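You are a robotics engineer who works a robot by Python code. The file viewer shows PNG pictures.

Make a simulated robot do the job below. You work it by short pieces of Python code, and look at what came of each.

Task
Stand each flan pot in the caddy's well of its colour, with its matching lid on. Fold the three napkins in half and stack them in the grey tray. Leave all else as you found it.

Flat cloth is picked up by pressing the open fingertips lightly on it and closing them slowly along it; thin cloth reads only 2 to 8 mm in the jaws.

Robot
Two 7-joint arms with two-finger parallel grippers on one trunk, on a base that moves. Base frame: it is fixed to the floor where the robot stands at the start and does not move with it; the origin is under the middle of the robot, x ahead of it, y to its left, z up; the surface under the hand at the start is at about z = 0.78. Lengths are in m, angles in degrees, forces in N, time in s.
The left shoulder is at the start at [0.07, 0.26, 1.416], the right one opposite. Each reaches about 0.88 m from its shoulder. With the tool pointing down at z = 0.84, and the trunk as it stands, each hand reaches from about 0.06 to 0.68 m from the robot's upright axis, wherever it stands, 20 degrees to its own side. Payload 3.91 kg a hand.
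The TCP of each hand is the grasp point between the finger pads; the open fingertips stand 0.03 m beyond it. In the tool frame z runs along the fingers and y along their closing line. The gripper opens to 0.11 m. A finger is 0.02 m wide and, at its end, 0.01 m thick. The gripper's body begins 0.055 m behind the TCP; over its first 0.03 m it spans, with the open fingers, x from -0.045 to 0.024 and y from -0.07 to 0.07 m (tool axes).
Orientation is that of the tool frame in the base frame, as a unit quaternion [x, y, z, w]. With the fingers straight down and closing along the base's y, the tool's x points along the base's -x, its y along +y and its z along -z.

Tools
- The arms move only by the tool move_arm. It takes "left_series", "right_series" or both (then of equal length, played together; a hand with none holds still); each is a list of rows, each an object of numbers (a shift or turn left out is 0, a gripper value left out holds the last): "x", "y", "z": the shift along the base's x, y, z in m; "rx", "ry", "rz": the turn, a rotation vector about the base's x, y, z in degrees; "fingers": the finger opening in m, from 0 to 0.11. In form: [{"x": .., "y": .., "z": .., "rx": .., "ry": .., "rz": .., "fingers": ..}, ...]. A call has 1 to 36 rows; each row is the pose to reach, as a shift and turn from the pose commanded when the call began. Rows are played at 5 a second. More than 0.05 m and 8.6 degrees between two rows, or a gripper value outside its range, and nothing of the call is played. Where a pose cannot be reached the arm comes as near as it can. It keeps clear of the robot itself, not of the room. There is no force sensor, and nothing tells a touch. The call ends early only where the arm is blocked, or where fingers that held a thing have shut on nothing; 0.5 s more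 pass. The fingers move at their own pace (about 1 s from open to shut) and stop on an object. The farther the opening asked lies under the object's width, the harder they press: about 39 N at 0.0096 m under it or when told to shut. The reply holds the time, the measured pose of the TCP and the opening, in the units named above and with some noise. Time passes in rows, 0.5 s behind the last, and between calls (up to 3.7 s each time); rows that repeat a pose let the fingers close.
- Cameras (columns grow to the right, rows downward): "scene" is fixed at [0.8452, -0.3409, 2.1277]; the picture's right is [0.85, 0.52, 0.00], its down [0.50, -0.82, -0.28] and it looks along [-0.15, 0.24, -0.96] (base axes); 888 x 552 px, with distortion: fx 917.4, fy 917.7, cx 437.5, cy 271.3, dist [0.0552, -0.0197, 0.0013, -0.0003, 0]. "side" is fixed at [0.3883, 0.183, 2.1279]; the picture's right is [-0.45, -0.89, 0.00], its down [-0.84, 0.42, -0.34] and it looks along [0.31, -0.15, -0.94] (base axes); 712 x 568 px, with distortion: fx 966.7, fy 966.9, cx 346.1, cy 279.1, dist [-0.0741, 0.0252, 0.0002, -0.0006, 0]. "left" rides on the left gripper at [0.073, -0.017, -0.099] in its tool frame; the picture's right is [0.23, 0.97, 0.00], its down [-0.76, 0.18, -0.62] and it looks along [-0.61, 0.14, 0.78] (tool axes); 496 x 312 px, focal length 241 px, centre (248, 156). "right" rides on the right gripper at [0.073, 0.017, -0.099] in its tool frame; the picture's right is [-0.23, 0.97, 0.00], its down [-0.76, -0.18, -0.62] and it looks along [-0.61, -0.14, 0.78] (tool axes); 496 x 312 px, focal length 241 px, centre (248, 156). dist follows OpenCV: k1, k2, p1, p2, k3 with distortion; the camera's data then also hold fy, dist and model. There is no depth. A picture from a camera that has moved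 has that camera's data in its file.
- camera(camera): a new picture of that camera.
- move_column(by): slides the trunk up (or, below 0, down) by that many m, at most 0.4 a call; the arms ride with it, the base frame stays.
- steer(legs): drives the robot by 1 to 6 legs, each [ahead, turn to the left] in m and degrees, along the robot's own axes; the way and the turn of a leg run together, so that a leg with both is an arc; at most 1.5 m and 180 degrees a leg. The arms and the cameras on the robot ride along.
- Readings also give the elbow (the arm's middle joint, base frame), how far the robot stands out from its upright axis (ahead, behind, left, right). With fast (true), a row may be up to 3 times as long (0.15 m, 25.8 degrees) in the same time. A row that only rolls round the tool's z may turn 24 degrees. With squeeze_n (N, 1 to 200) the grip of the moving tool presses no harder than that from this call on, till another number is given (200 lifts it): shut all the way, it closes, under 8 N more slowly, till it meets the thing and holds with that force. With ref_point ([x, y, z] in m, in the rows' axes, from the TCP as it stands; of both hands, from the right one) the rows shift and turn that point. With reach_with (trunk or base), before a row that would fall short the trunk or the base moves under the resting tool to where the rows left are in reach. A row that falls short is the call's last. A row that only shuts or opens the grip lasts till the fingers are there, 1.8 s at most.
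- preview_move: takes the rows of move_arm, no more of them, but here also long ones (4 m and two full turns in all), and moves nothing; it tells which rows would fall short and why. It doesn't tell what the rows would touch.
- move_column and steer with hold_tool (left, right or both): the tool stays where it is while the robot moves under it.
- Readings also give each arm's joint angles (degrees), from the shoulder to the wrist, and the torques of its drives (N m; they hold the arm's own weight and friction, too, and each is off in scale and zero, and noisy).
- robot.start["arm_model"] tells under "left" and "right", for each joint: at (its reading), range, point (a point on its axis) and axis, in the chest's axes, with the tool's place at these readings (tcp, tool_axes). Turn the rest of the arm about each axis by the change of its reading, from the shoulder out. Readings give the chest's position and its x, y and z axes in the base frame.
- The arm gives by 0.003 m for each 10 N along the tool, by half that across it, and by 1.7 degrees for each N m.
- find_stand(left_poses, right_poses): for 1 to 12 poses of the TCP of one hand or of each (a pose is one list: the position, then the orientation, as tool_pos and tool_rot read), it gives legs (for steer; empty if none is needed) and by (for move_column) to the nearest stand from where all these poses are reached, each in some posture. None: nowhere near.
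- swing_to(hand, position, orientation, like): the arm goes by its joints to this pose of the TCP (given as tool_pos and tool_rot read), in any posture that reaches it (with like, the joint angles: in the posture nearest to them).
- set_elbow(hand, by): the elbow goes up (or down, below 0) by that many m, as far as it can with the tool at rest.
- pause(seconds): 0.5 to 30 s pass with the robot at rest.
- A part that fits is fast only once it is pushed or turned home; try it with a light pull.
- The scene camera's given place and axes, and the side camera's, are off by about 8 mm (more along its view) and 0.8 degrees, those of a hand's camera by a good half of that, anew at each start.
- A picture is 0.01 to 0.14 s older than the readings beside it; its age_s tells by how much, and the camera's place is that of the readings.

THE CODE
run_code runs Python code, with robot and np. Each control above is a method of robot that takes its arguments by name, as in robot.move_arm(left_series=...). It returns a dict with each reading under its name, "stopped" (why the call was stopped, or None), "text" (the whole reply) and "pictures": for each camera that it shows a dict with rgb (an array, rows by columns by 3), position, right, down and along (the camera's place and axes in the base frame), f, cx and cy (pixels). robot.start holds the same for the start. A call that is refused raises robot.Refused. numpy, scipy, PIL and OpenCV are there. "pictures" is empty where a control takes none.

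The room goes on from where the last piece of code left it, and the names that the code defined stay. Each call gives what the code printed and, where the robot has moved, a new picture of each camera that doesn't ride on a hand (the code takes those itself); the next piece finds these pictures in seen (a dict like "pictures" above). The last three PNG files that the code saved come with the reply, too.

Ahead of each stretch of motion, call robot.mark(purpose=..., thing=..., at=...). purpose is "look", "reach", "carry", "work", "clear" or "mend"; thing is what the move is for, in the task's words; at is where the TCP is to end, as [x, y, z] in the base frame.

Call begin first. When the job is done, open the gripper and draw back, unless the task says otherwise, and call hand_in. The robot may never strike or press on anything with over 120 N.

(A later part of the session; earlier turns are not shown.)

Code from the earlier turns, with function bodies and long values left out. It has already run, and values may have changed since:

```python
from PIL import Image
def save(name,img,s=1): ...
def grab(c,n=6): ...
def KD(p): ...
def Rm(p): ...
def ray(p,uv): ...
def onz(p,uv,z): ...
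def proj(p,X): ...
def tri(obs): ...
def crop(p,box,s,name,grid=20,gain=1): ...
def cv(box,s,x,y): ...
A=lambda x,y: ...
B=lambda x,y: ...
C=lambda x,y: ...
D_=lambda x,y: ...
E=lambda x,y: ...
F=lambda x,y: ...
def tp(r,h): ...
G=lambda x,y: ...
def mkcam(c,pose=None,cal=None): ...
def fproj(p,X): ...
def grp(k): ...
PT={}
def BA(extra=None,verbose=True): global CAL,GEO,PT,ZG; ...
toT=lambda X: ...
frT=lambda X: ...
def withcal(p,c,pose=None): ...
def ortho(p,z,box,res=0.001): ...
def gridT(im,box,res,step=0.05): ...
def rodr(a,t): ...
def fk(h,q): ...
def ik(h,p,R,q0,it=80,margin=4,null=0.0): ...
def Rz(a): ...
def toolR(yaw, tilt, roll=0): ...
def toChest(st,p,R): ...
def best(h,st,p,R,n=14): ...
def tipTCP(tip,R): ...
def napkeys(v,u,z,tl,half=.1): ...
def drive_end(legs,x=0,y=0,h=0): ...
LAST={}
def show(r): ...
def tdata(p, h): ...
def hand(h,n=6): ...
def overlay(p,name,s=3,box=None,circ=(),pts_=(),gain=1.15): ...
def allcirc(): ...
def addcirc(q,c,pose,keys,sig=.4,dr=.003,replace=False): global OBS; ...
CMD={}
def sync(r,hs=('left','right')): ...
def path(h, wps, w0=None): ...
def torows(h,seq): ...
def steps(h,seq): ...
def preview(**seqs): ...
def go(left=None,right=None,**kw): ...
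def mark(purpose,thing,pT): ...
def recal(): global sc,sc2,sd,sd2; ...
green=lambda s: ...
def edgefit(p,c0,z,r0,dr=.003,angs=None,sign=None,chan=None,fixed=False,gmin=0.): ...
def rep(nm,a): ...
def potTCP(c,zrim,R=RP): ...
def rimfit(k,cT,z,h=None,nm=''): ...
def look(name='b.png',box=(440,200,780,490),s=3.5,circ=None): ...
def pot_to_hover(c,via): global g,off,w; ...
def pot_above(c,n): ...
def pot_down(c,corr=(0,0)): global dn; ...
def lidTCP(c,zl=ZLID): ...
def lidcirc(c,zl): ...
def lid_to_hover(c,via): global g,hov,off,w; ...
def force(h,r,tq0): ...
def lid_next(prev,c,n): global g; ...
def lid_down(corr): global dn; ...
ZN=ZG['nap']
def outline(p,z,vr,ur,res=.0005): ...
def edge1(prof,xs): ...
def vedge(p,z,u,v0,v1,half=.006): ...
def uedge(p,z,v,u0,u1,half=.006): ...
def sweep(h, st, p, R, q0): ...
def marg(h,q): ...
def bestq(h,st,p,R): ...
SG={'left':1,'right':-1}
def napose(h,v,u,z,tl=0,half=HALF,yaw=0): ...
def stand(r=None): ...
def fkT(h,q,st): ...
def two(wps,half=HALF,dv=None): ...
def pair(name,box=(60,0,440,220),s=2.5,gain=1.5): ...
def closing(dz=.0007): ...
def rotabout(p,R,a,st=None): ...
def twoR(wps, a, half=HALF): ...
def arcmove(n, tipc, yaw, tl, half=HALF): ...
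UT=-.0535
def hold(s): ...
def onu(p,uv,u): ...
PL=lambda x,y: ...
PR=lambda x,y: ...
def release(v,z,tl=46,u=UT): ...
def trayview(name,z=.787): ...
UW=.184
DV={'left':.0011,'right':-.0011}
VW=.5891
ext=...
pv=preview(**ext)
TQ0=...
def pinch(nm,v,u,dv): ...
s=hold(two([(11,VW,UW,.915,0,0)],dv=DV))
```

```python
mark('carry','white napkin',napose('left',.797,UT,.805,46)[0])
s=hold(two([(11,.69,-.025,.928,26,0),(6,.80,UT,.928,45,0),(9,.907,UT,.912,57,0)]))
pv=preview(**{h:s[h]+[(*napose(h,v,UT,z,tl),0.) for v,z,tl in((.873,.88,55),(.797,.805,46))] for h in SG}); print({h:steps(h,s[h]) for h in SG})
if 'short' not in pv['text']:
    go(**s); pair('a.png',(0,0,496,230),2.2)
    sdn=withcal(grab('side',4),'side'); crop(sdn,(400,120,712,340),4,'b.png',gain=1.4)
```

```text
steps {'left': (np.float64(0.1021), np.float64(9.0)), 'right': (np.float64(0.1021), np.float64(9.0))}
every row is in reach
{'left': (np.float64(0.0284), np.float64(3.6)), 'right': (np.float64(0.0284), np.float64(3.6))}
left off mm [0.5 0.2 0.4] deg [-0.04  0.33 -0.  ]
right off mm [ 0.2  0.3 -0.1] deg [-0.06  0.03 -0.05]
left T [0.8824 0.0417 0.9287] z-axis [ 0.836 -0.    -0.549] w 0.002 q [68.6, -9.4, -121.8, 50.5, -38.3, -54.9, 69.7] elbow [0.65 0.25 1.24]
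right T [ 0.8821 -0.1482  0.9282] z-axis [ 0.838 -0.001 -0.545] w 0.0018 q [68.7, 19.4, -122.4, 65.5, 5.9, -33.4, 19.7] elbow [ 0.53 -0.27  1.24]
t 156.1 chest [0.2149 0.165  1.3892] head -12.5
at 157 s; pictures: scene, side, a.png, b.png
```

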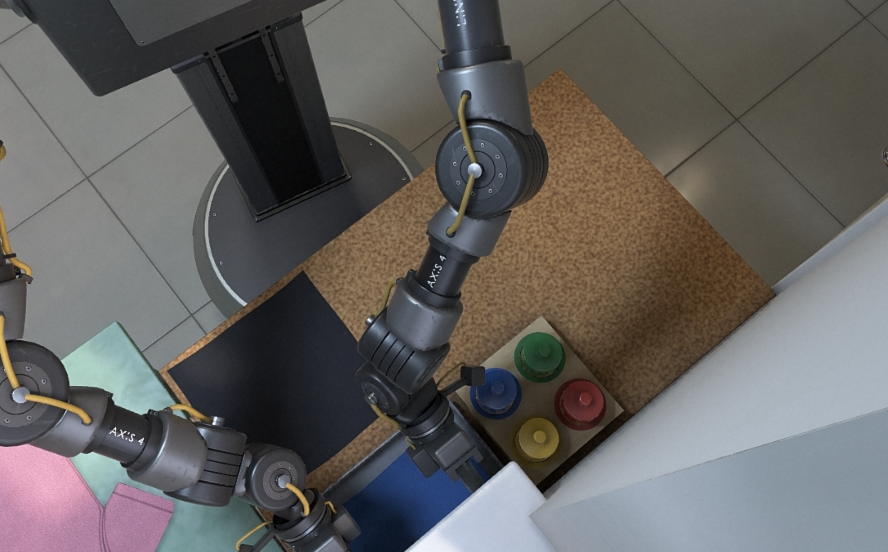

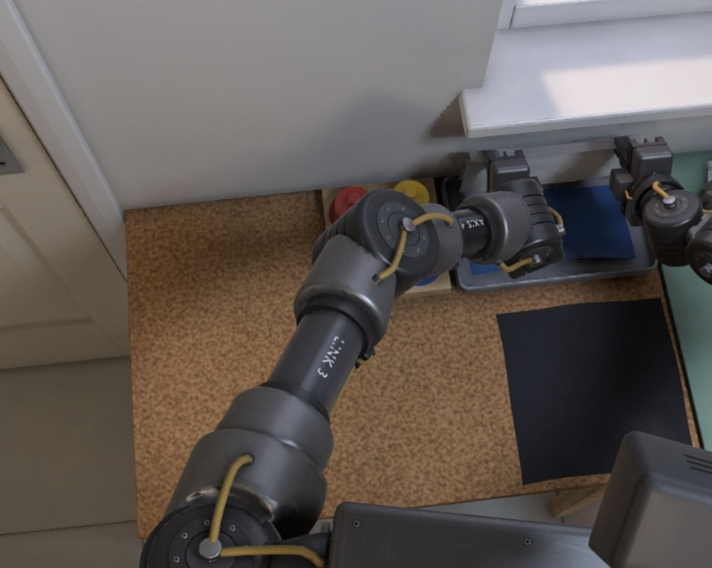

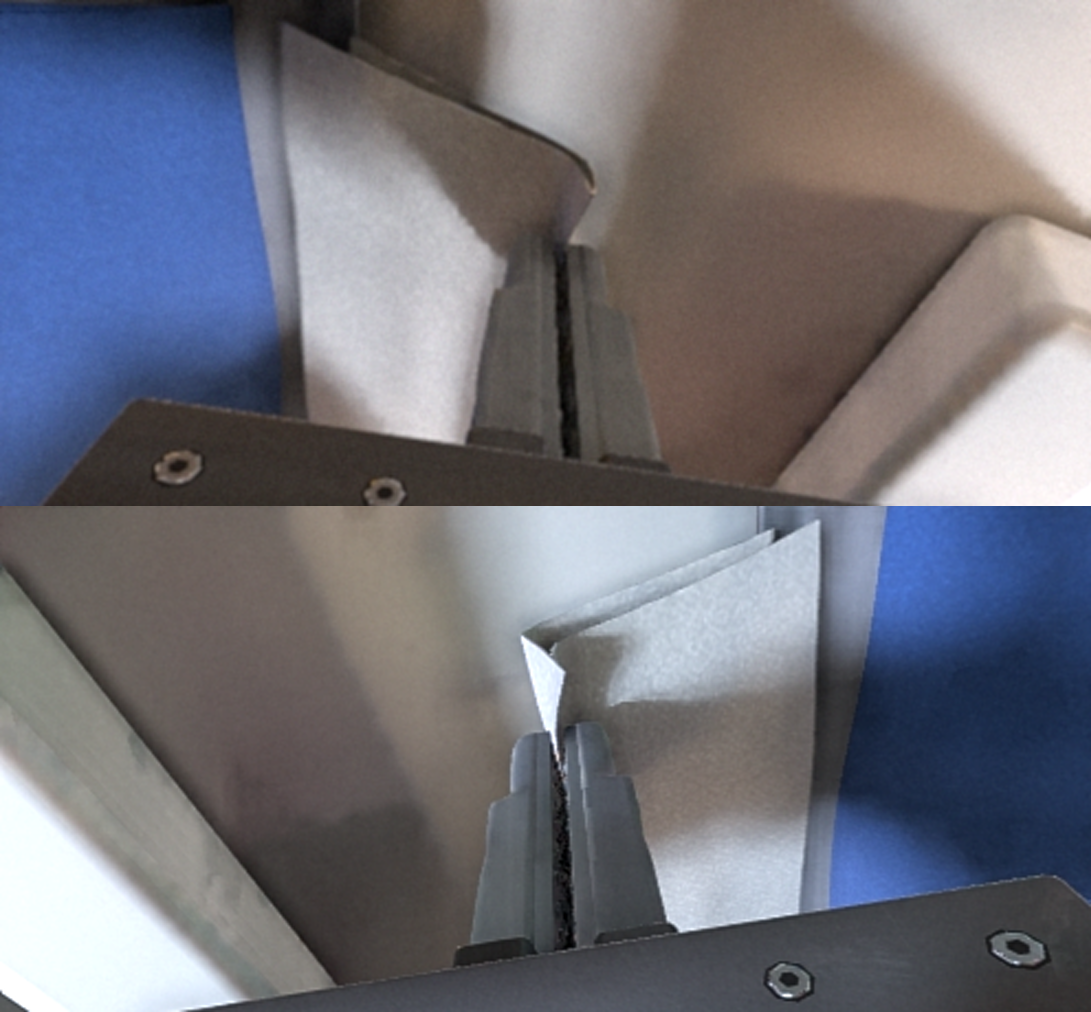

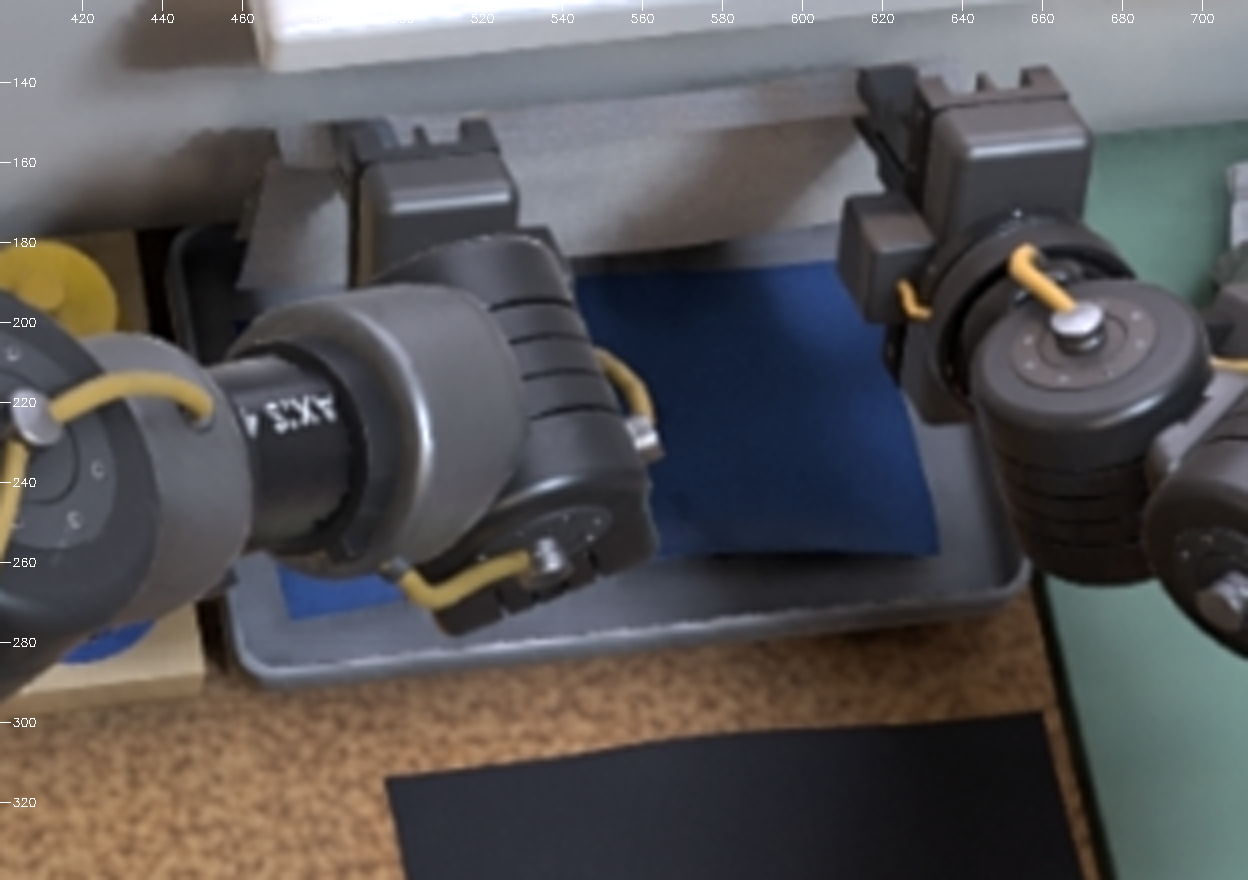

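```python
s=hold(two([(2,.903,UT,.906,57,0),(5,.870,UT,.880,55,0),(11,.795,UT,.8045,46,0)]))
go(**s); pair('a.png',(0,0,496,230),2.2)
sdn=withcal(grab('side',4),'side'); crop(sdn,(400,120,712,340),4,'b.png',gain=1.3)
```

```text
left off mm [0.6 0.6 0.8] deg [ 0.03 -0.35 -0.36]
right off mm [ 0.   0.5 -0.4] deg [-0.07 -0.44  0.12]
left T [0.774  0.0421 0.8261] z-axis [ 0.724 -0.004 -0.69 ] w 0.0018 q [57.5, -11.2, -121.5, 50.7, -38.4, -55.7, 71.5] elbow [0.61 0.24 1.18]
right T [ 0.7735 -0.148   0.8249] z-axis [ 0.725  0.001 -0.689] w 0.0018 q [58.6, 23.6, -121.4, 71.0, 6.2, -36.2, 15.6] elbow [ 0.49 -0.29  1.19]
t 161.5 chest [0.2148 0.165  1.3886] head -12.5
at 162 s; pictures: scene, side, a.png, b.png
```

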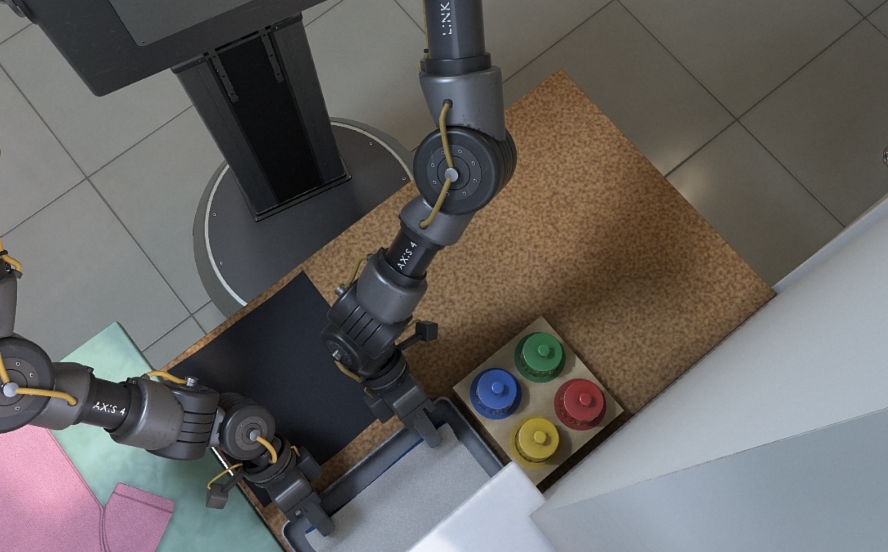

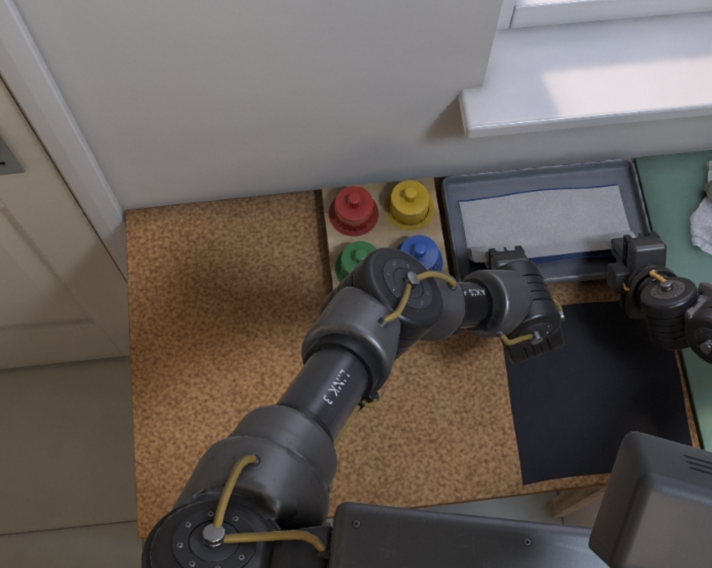

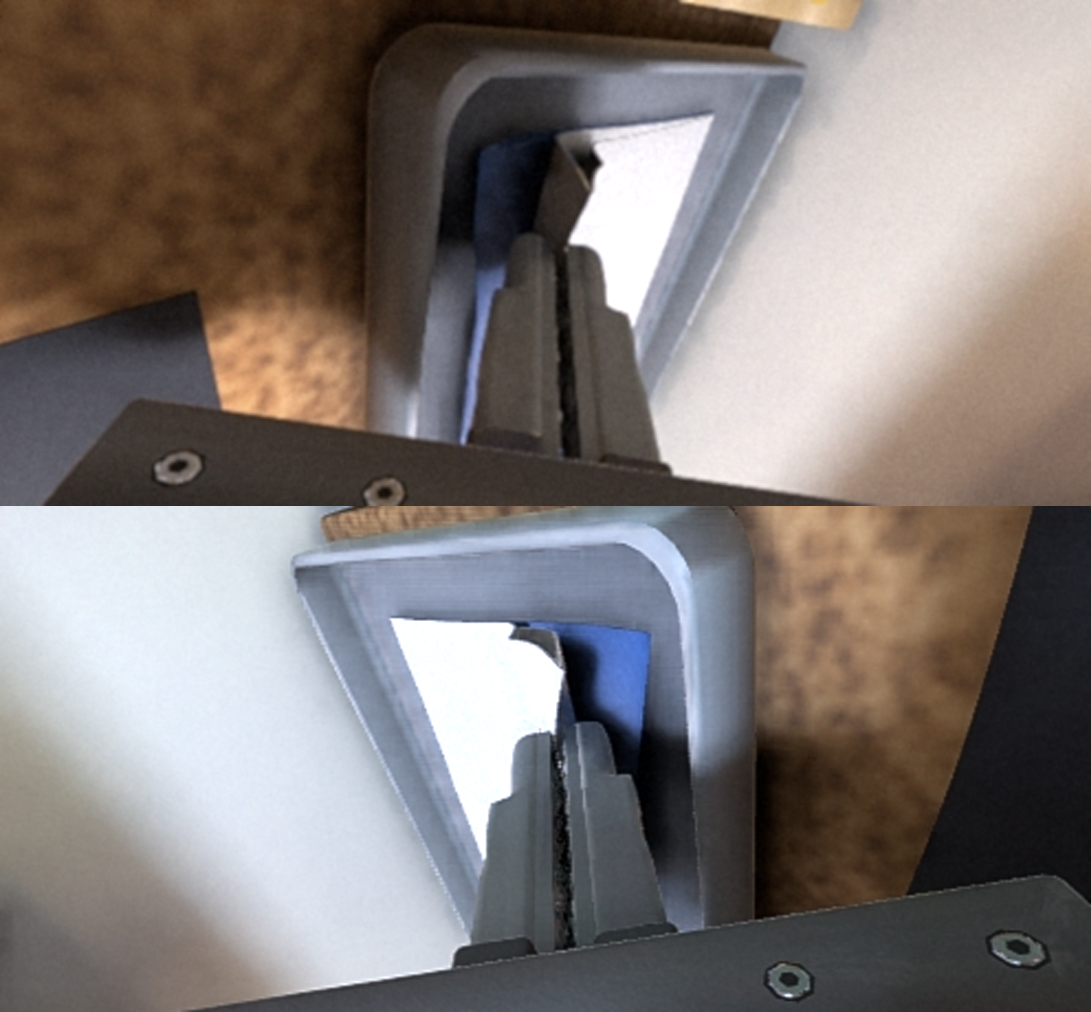

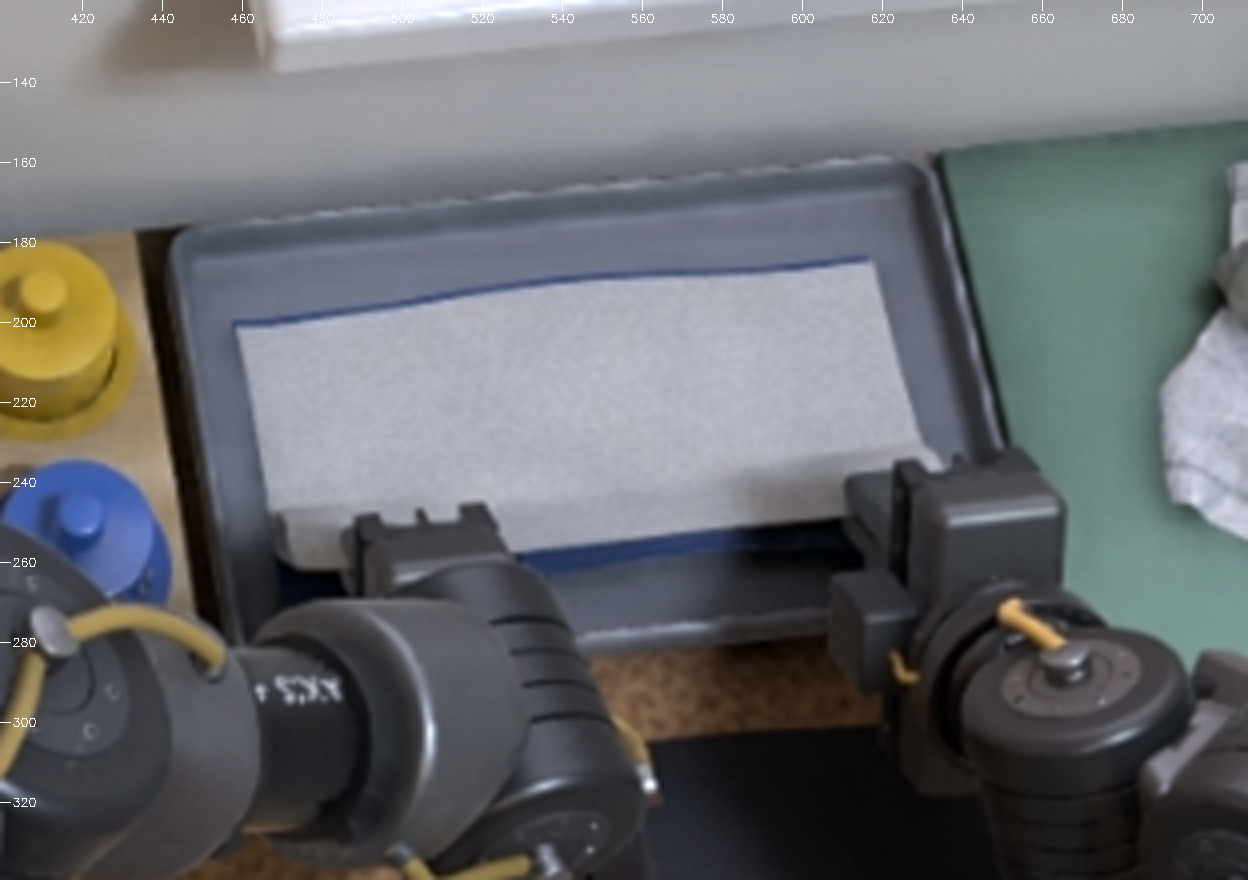

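```python
def letgo(nm,v,z,dv0):
    tl=46; a=np.array([-np.sin(np.radians(tl)),np.cos(np.radians(tl))]); out={h:[] for h in SG}
    for d,w_ in((0,0.),(0,.016),(.006,.016),(.014,.016),(.026,.016),(.042,.016),(.058,.016)):
        for h in SG: out[h].append((*napose(h,v+dv0+a[0]*d,UT,z+a[1]*d,tl),w_))
    mark('clear',nm,out['left'][-1][0]); go(**out)
letgo('white napkin',.795,.8045,-.002)
pair('a.png',(0,0,496,230),2.2); trayview('b.png',.79)
UK=-.0795; VK=.5899; DV={'left':.0011,'right':-.0011}
full=[(14,VK,UK,.805,0,.046),(3,VK,UK,.778,0,None),(6,VK,UK,.915,0,None),(4,.70,-.06,.93,28,0),(4,.908,UT,.912,57,0),(3,.795,UT,.808,46,0)]
pv=preview(**two(full,dv=DV))
```

```text
left off mm [-0.1  0.3  0.4] deg [-0.41  0.09 -0.34]
right off mm [-0.1  0.4 -0. ] deg [ 0.23 -0.02  0.1 ]
left T [0.7296 0.0418 0.866 ] z-axis [ 0.718 -0.009 -0.696] w 0.016 q [57.4, -7.1, -110.4, 66.5, -53.3, -69.1, 79.0] elbow [0.62 0.26 1.18]
right T [ 0.7296 -0.1481  0.8656] z-axis [ 0.72   0.004 -0.694] w 0.016 q [62.5, 30.7, -123.3, 88.5, 7.8, -45.3, 13.5] elbow [ 0.47 -0.33  1.22]
t 164.2 chest [0.2149 0.1652 1.3891] head -12.5
steps {'left': (np.float64(0.0694), np.float64(9.5)), 'right': (np.float64(0.0694), np.float64(9.5))}
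every row is in reach
at 164 s; pictures: scene, side, a.png, b.png
```

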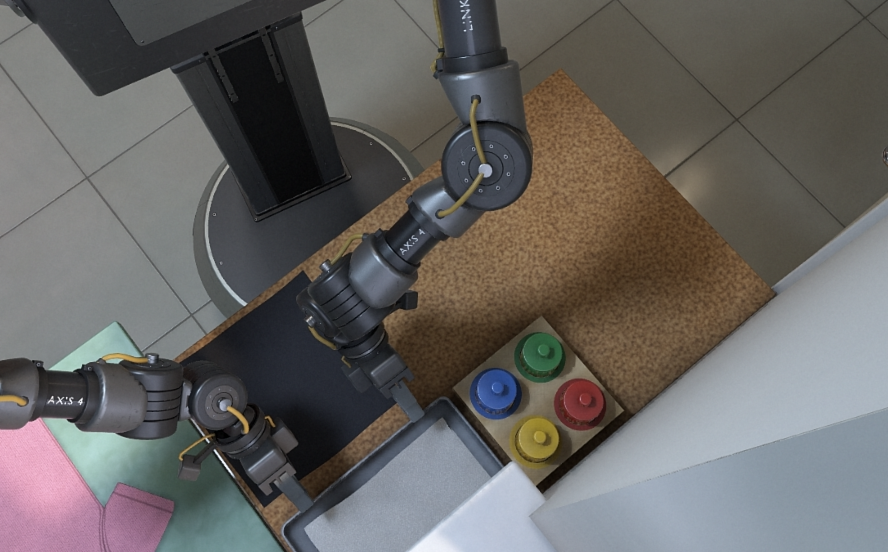

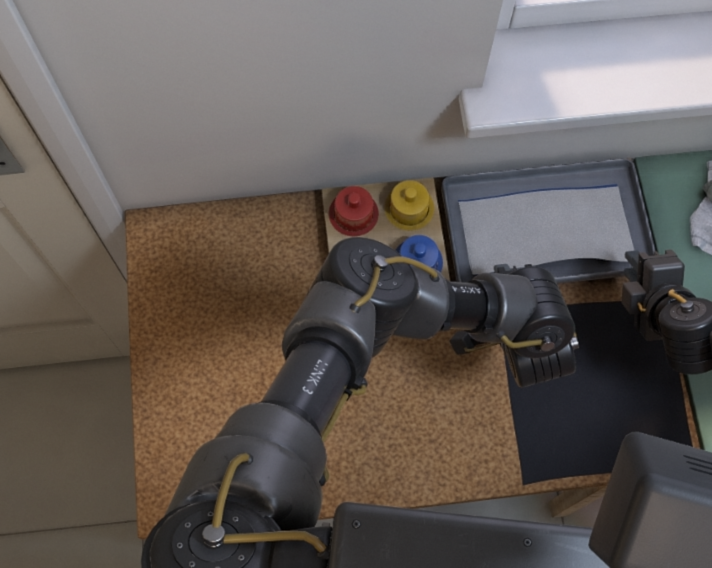

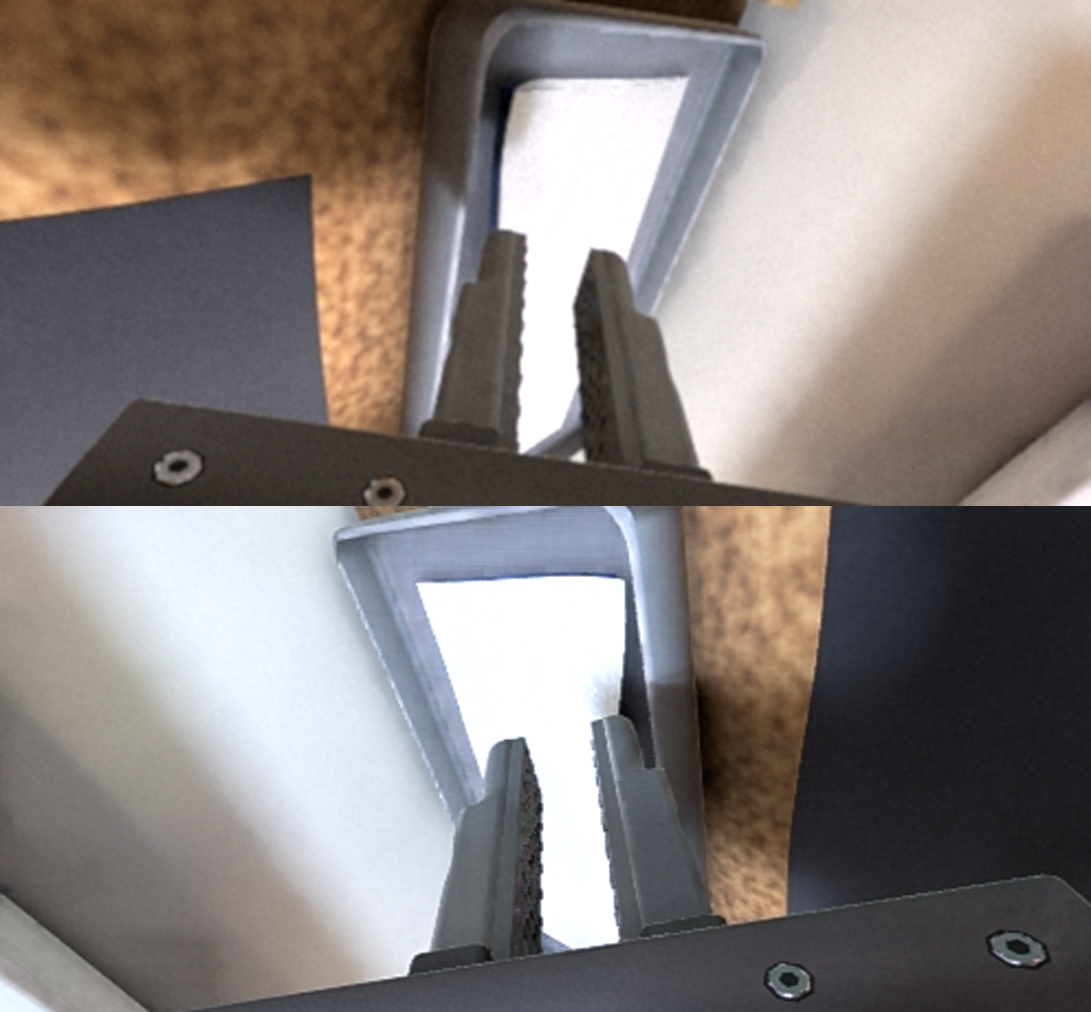

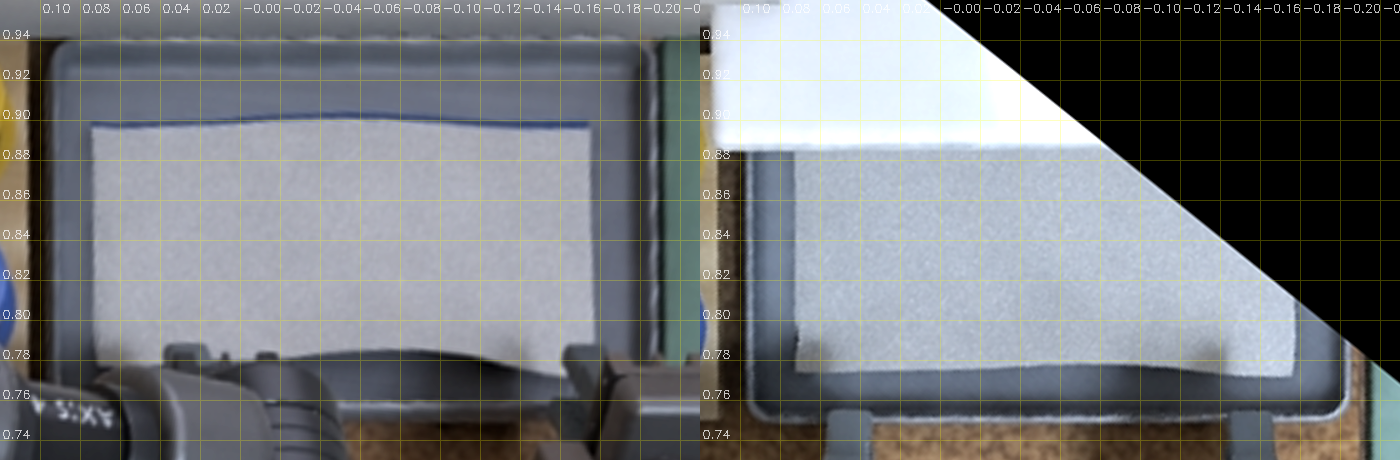

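```python
mark('reach','black napkin',napose('left',VK,UK,.778)[0])
s=two([(14,VK,UK,.805,0,.046)],dv=DV); print({h:steps(h,s[h]) for h in SG}); r=go(**s)
TQ0={h:np.array(r[h+'_joint torques']) for h in SG}
HL,HR=hand('left'),hand('right'); corn=[PT[k] for k in PT if k[:3]=='bk_']+[frT([.589,.0455,ZN]),frT([.589,-.206,ZN])]
overlay(HL,'a.png',2,pts_=corn); overlay(HR,'b.png',2,pts_=corn)
pv=preview(**two(full[1:],dv=DV))
```

```text
{'left': (np.float64(0.0154), np.float64(4.9)), 'right': (np.float64(0.0156), np.float64(4.9))}
left off mm [-0.1 -0.3  0.3] deg [-0.07 -0.09  0.05]
right off mm [-0.6  0.4  0.2] deg [-0.13 -0.19  0.05]
left T [0.5909 0.0152 0.8353] z-axis [ 0.002 -0.001 -1.   ] w 0.0468 q [48.9, -10.1, -85.6, 58.5, -75.3, -40.1, 74.2] elbow [0.59 0.25 1.15]
right T [ 0.5882 -0.1741  0.8352] z-axis [ 0.003 -0.002 -1.   ] w 0.0468 q [65.9, 31.0, -113.9, 90.0, -53.0, -20.7, 44.0] elbow [ 0.49 -0.34  1.24]
t 167.7 chest [0.2148 0.1649 1.3891] head -12.5
steps {'left': (np.float64(0.0694), np.float64(9.5)), 'right': (np.float64(0.0694), np.float64(9.5))}
every row is in reach
at 168 s; pictures: scene, side, a.png, b.png
```

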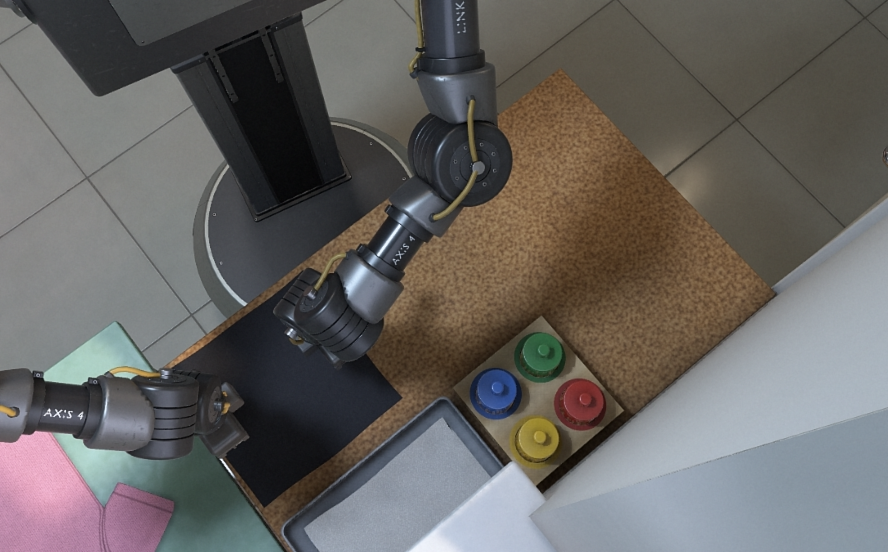

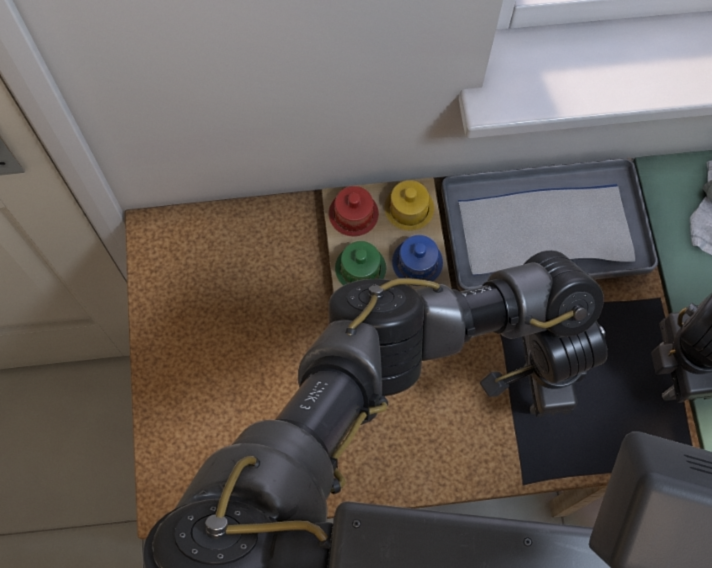

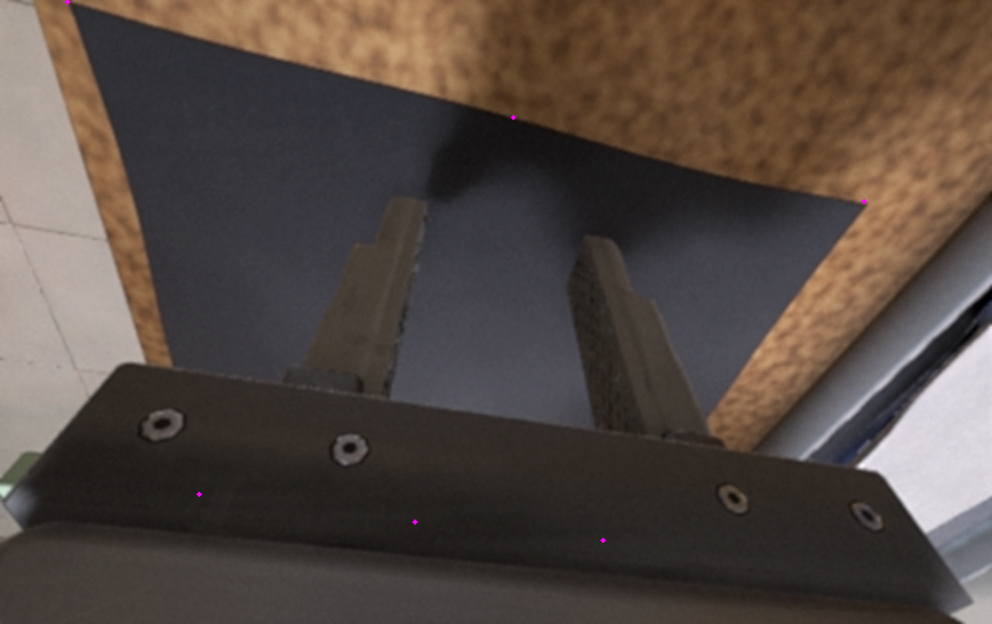

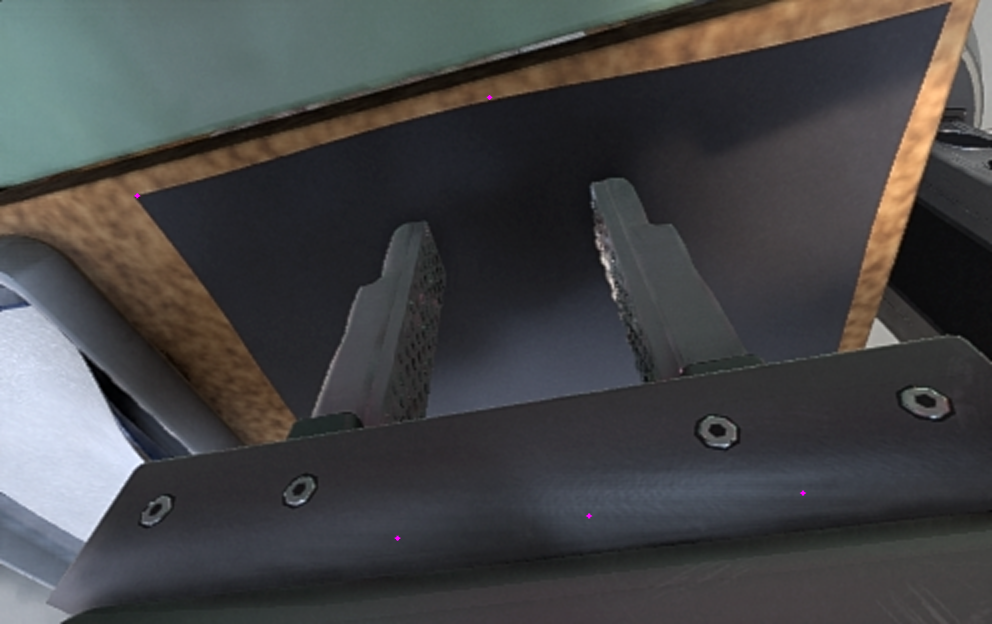

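```python
pinch('black napkin',VK,UK,DV)
```

```text
left off mm [-0.4  0.1  2.7] deg [ 0.03 -0.16  0.05]
right off mm [0.  0.7 2.4] deg [-0.23 -0.12  0.05]
left T [0.5906 0.0156 0.8113] z-axis [ 0.003  0.    -1.   ] w 0.0456 q [47.5, -11.0, -87.5, 53.3, -69.8, -38.9, 68.7] elbow [0.58 0.25 1.14]
right T [ 0.5888 -0.1738  0.811 ] z-axis [ 0.002 -0.004 -1.   ] w 0.0442 q [64.0, 29.1, -115.6, 85.1, -49.6, -19.5, 41.6] elbow [ 0.49 -0.33  1.23]
t 169.5 chest [0.2138 0.1658 1.3892] head -12.5
left [-0.6 -1.1 -7. ]
right [ 2.   0.7 -8.1]
left off mm [-0.8 -0.   2.7] deg [-0.23 -0.12 -0.11]
right off mm [0.1 0.8 2.4] deg [-0.32 -0.06 -0.2 ]
left T [0.5902 0.0155 0.8113] z-axis [ 0.002 -0.004 -1.   ] w 0.0018 q [47.4, -10.8, -87.5, 53.7, -69.7, -38.9, 68.6] elbow [0.58 0.25 1.14]
right T [ 0.5889 -0.1737  0.811 ] z-axis [ 0.001 -0.006 -1.   ] w 0.0018 q [63.9, 29.0, -115.5, 85.1, -49.8, -19.7, 42.0] elbow [ 0.49 -0.32  1.23]
t 172.9 chest [0.2139 0.1655 1.3891] head -12.5
left [ 0.   0.4 -6.4]
right [ 1.1 -0.  -7.7]
at 173 s; pictures: scene, side, a.png, b.png
```

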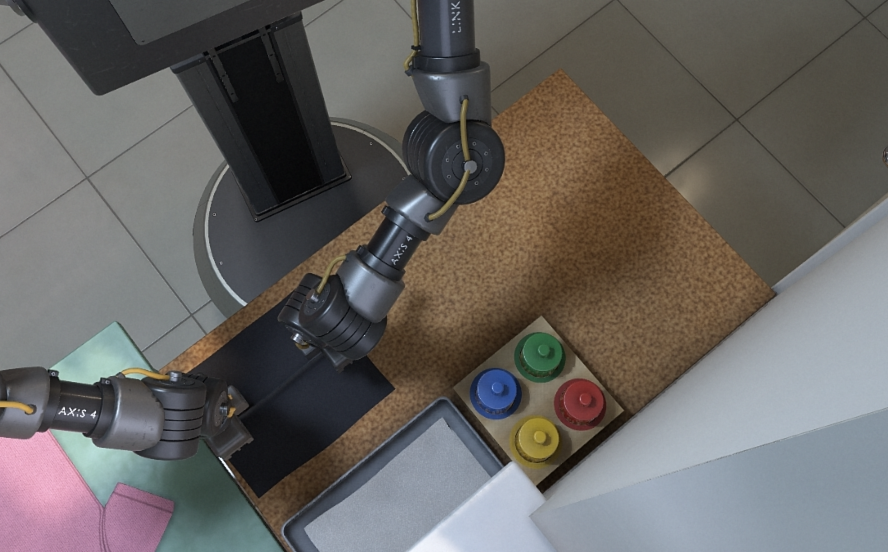

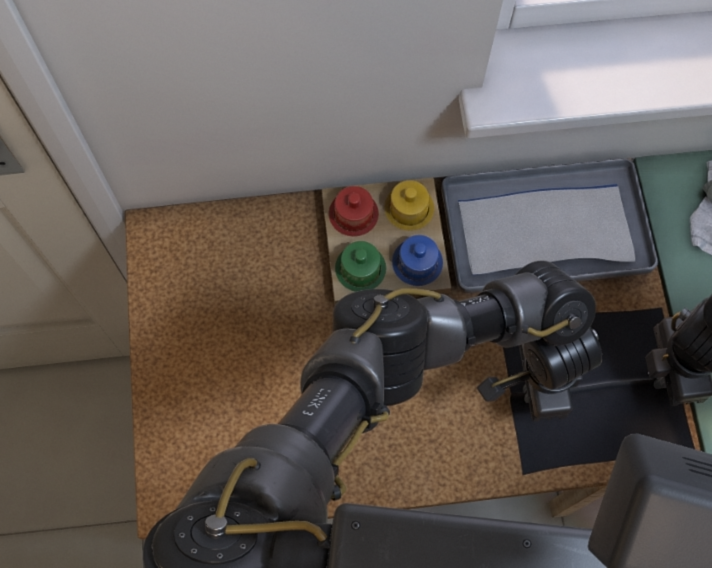

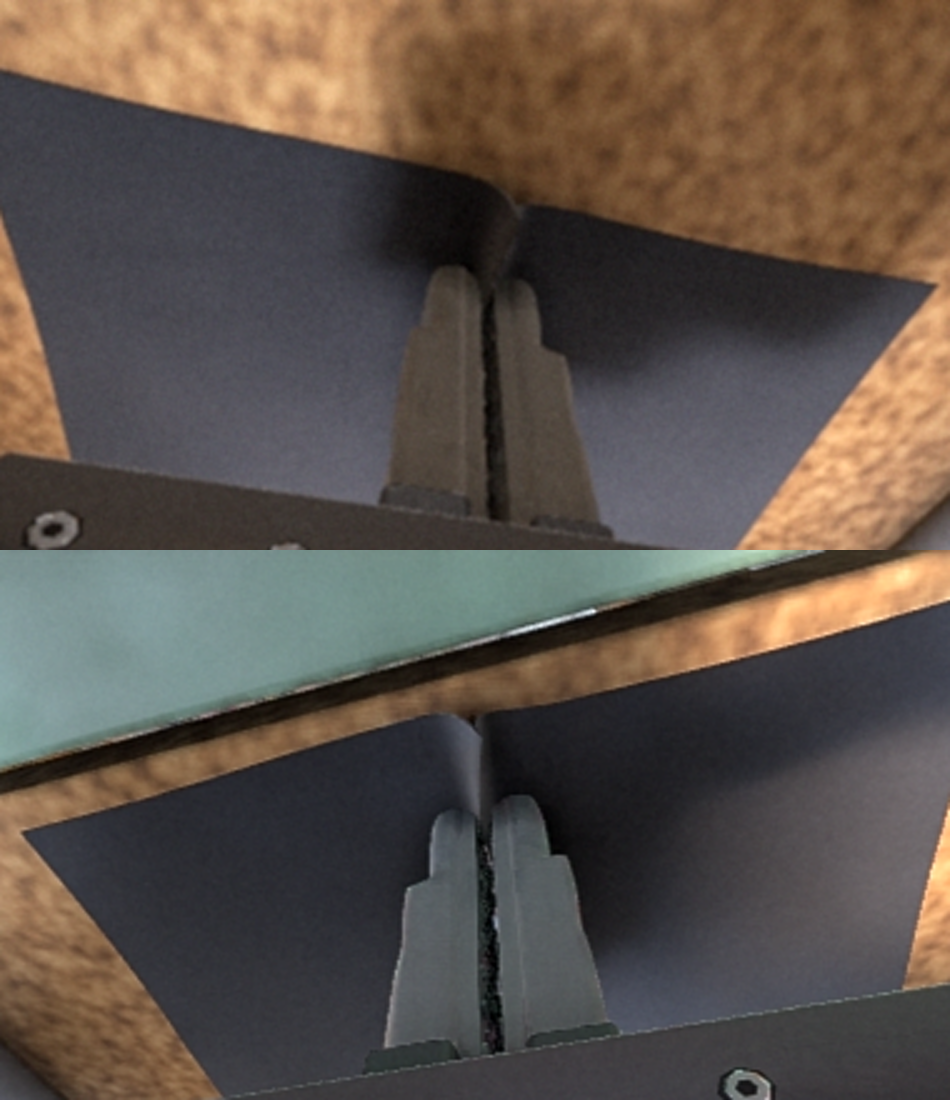

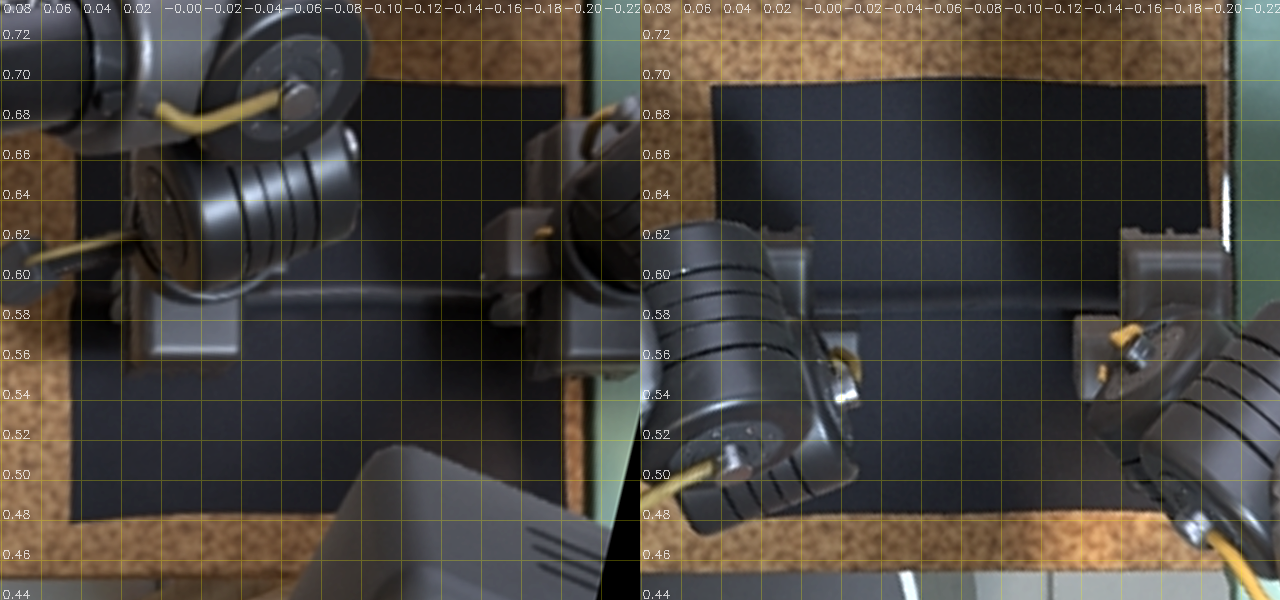

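```python
s=hold(two([(11,VK,UK,.915,0,0)],dv=DV))
pv=preview(**{h:s[h]+[(*napose(h,v,u,z,tl),0.) for v,u,z,tl in((.64,-.07,.93,12),(.70,-.06,.936,26),(.80,UT,.936,45),(.903,UT,.916,57),(.795,UT,.808,46))] for h in SG})
assert 'short' not in pv['text']
mark('work','black napkin',napose('left',VK,UK,.915)[0]); go(**s)
pair('c.png',(0,0,496,230),2)
assert min(LAST[h+'_gripper_width'] for h in SG)>.001
mark('carry','black napkin',napose('left',.797,UT,.808,46)[0])
s=hold(two([(8,.70,-.06,.936,26,0),(6,.80,UT,.936,45,0),(9,.905,UT,.916,57,0)]))
pv=preview(**s); assert 'short' not in pv['text']
go(**s); pair('a.png',(0,0,496,230),2.2)
sdn=withcal(grab('side',4),'side'); crop(sdn,(400,120,712,340),4,'b.png',gain=1.4)
```

```text
steps {'left': (np.float64(0.147), np.float64(19.0)), 'right': (np.float64(0.147), np.float64(19.0))}
every row is in reach
left off mm [0.  0.4 0.3] deg [-0.16 -0.03 -0.11]
right off mm [0.1 0.6 0.2] deg [-0.16 -0.03 -0.2 ]
left T [0.591  0.0159 0.9453] z-axis [ 0.    -0.003 -1.   ] w 0.0018 q [69.9, -9.8, -100.7, 81.5, -79.7, -18.6, 103.9] elbow [0.65 0.24 1.26]
right T [ 0.5889 -0.1739  0.9452] z-axis [ 0.    -0.003 -1.   ] w 0.0018 q [77.9, 35.2, -111.0, 106.9, -65.9, -17.5, 57.5] elbow [ 0.49 -0.36  1.31]
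t 176.1 chest [0.2148 0.1649 1.3887] head -12.5
steps {'left': (np.float64(0.0166), np.float64(4.3)), 'right': (np.float64(0.0169), np.float64(4.3))}
every row is in reach
left off mm [ 0.5  0.4 -0.3] deg [-0.13  0.2   0.02]
right off mm [0.1 0.2 0.2] deg [-0.03  0.26  0.18]
left T [0.8804 0.0419 0.932 ] z-axis [ 0.837 -0.001 -0.548] w 0.0018 q [69.2, -9.2, -121.8, 51.9, -39.7, -55.4, 71.1] elbow [0.65 0.25 1.24]
right T [ 0.88   -0.1483  0.9325] z-axis [ 0.836  0.002 -0.548] w 0.0018 q [66.4, 21.6, -115.4, 67.2, 4.6, -33.6, 13.5] elbow [ 0.52 -0.29  1.23]
t 181.6 chest [0.2149 0.1652 1.3883] head -12.5
at 182 s; pictures: scene, side, c.png, a.png, b.png
```

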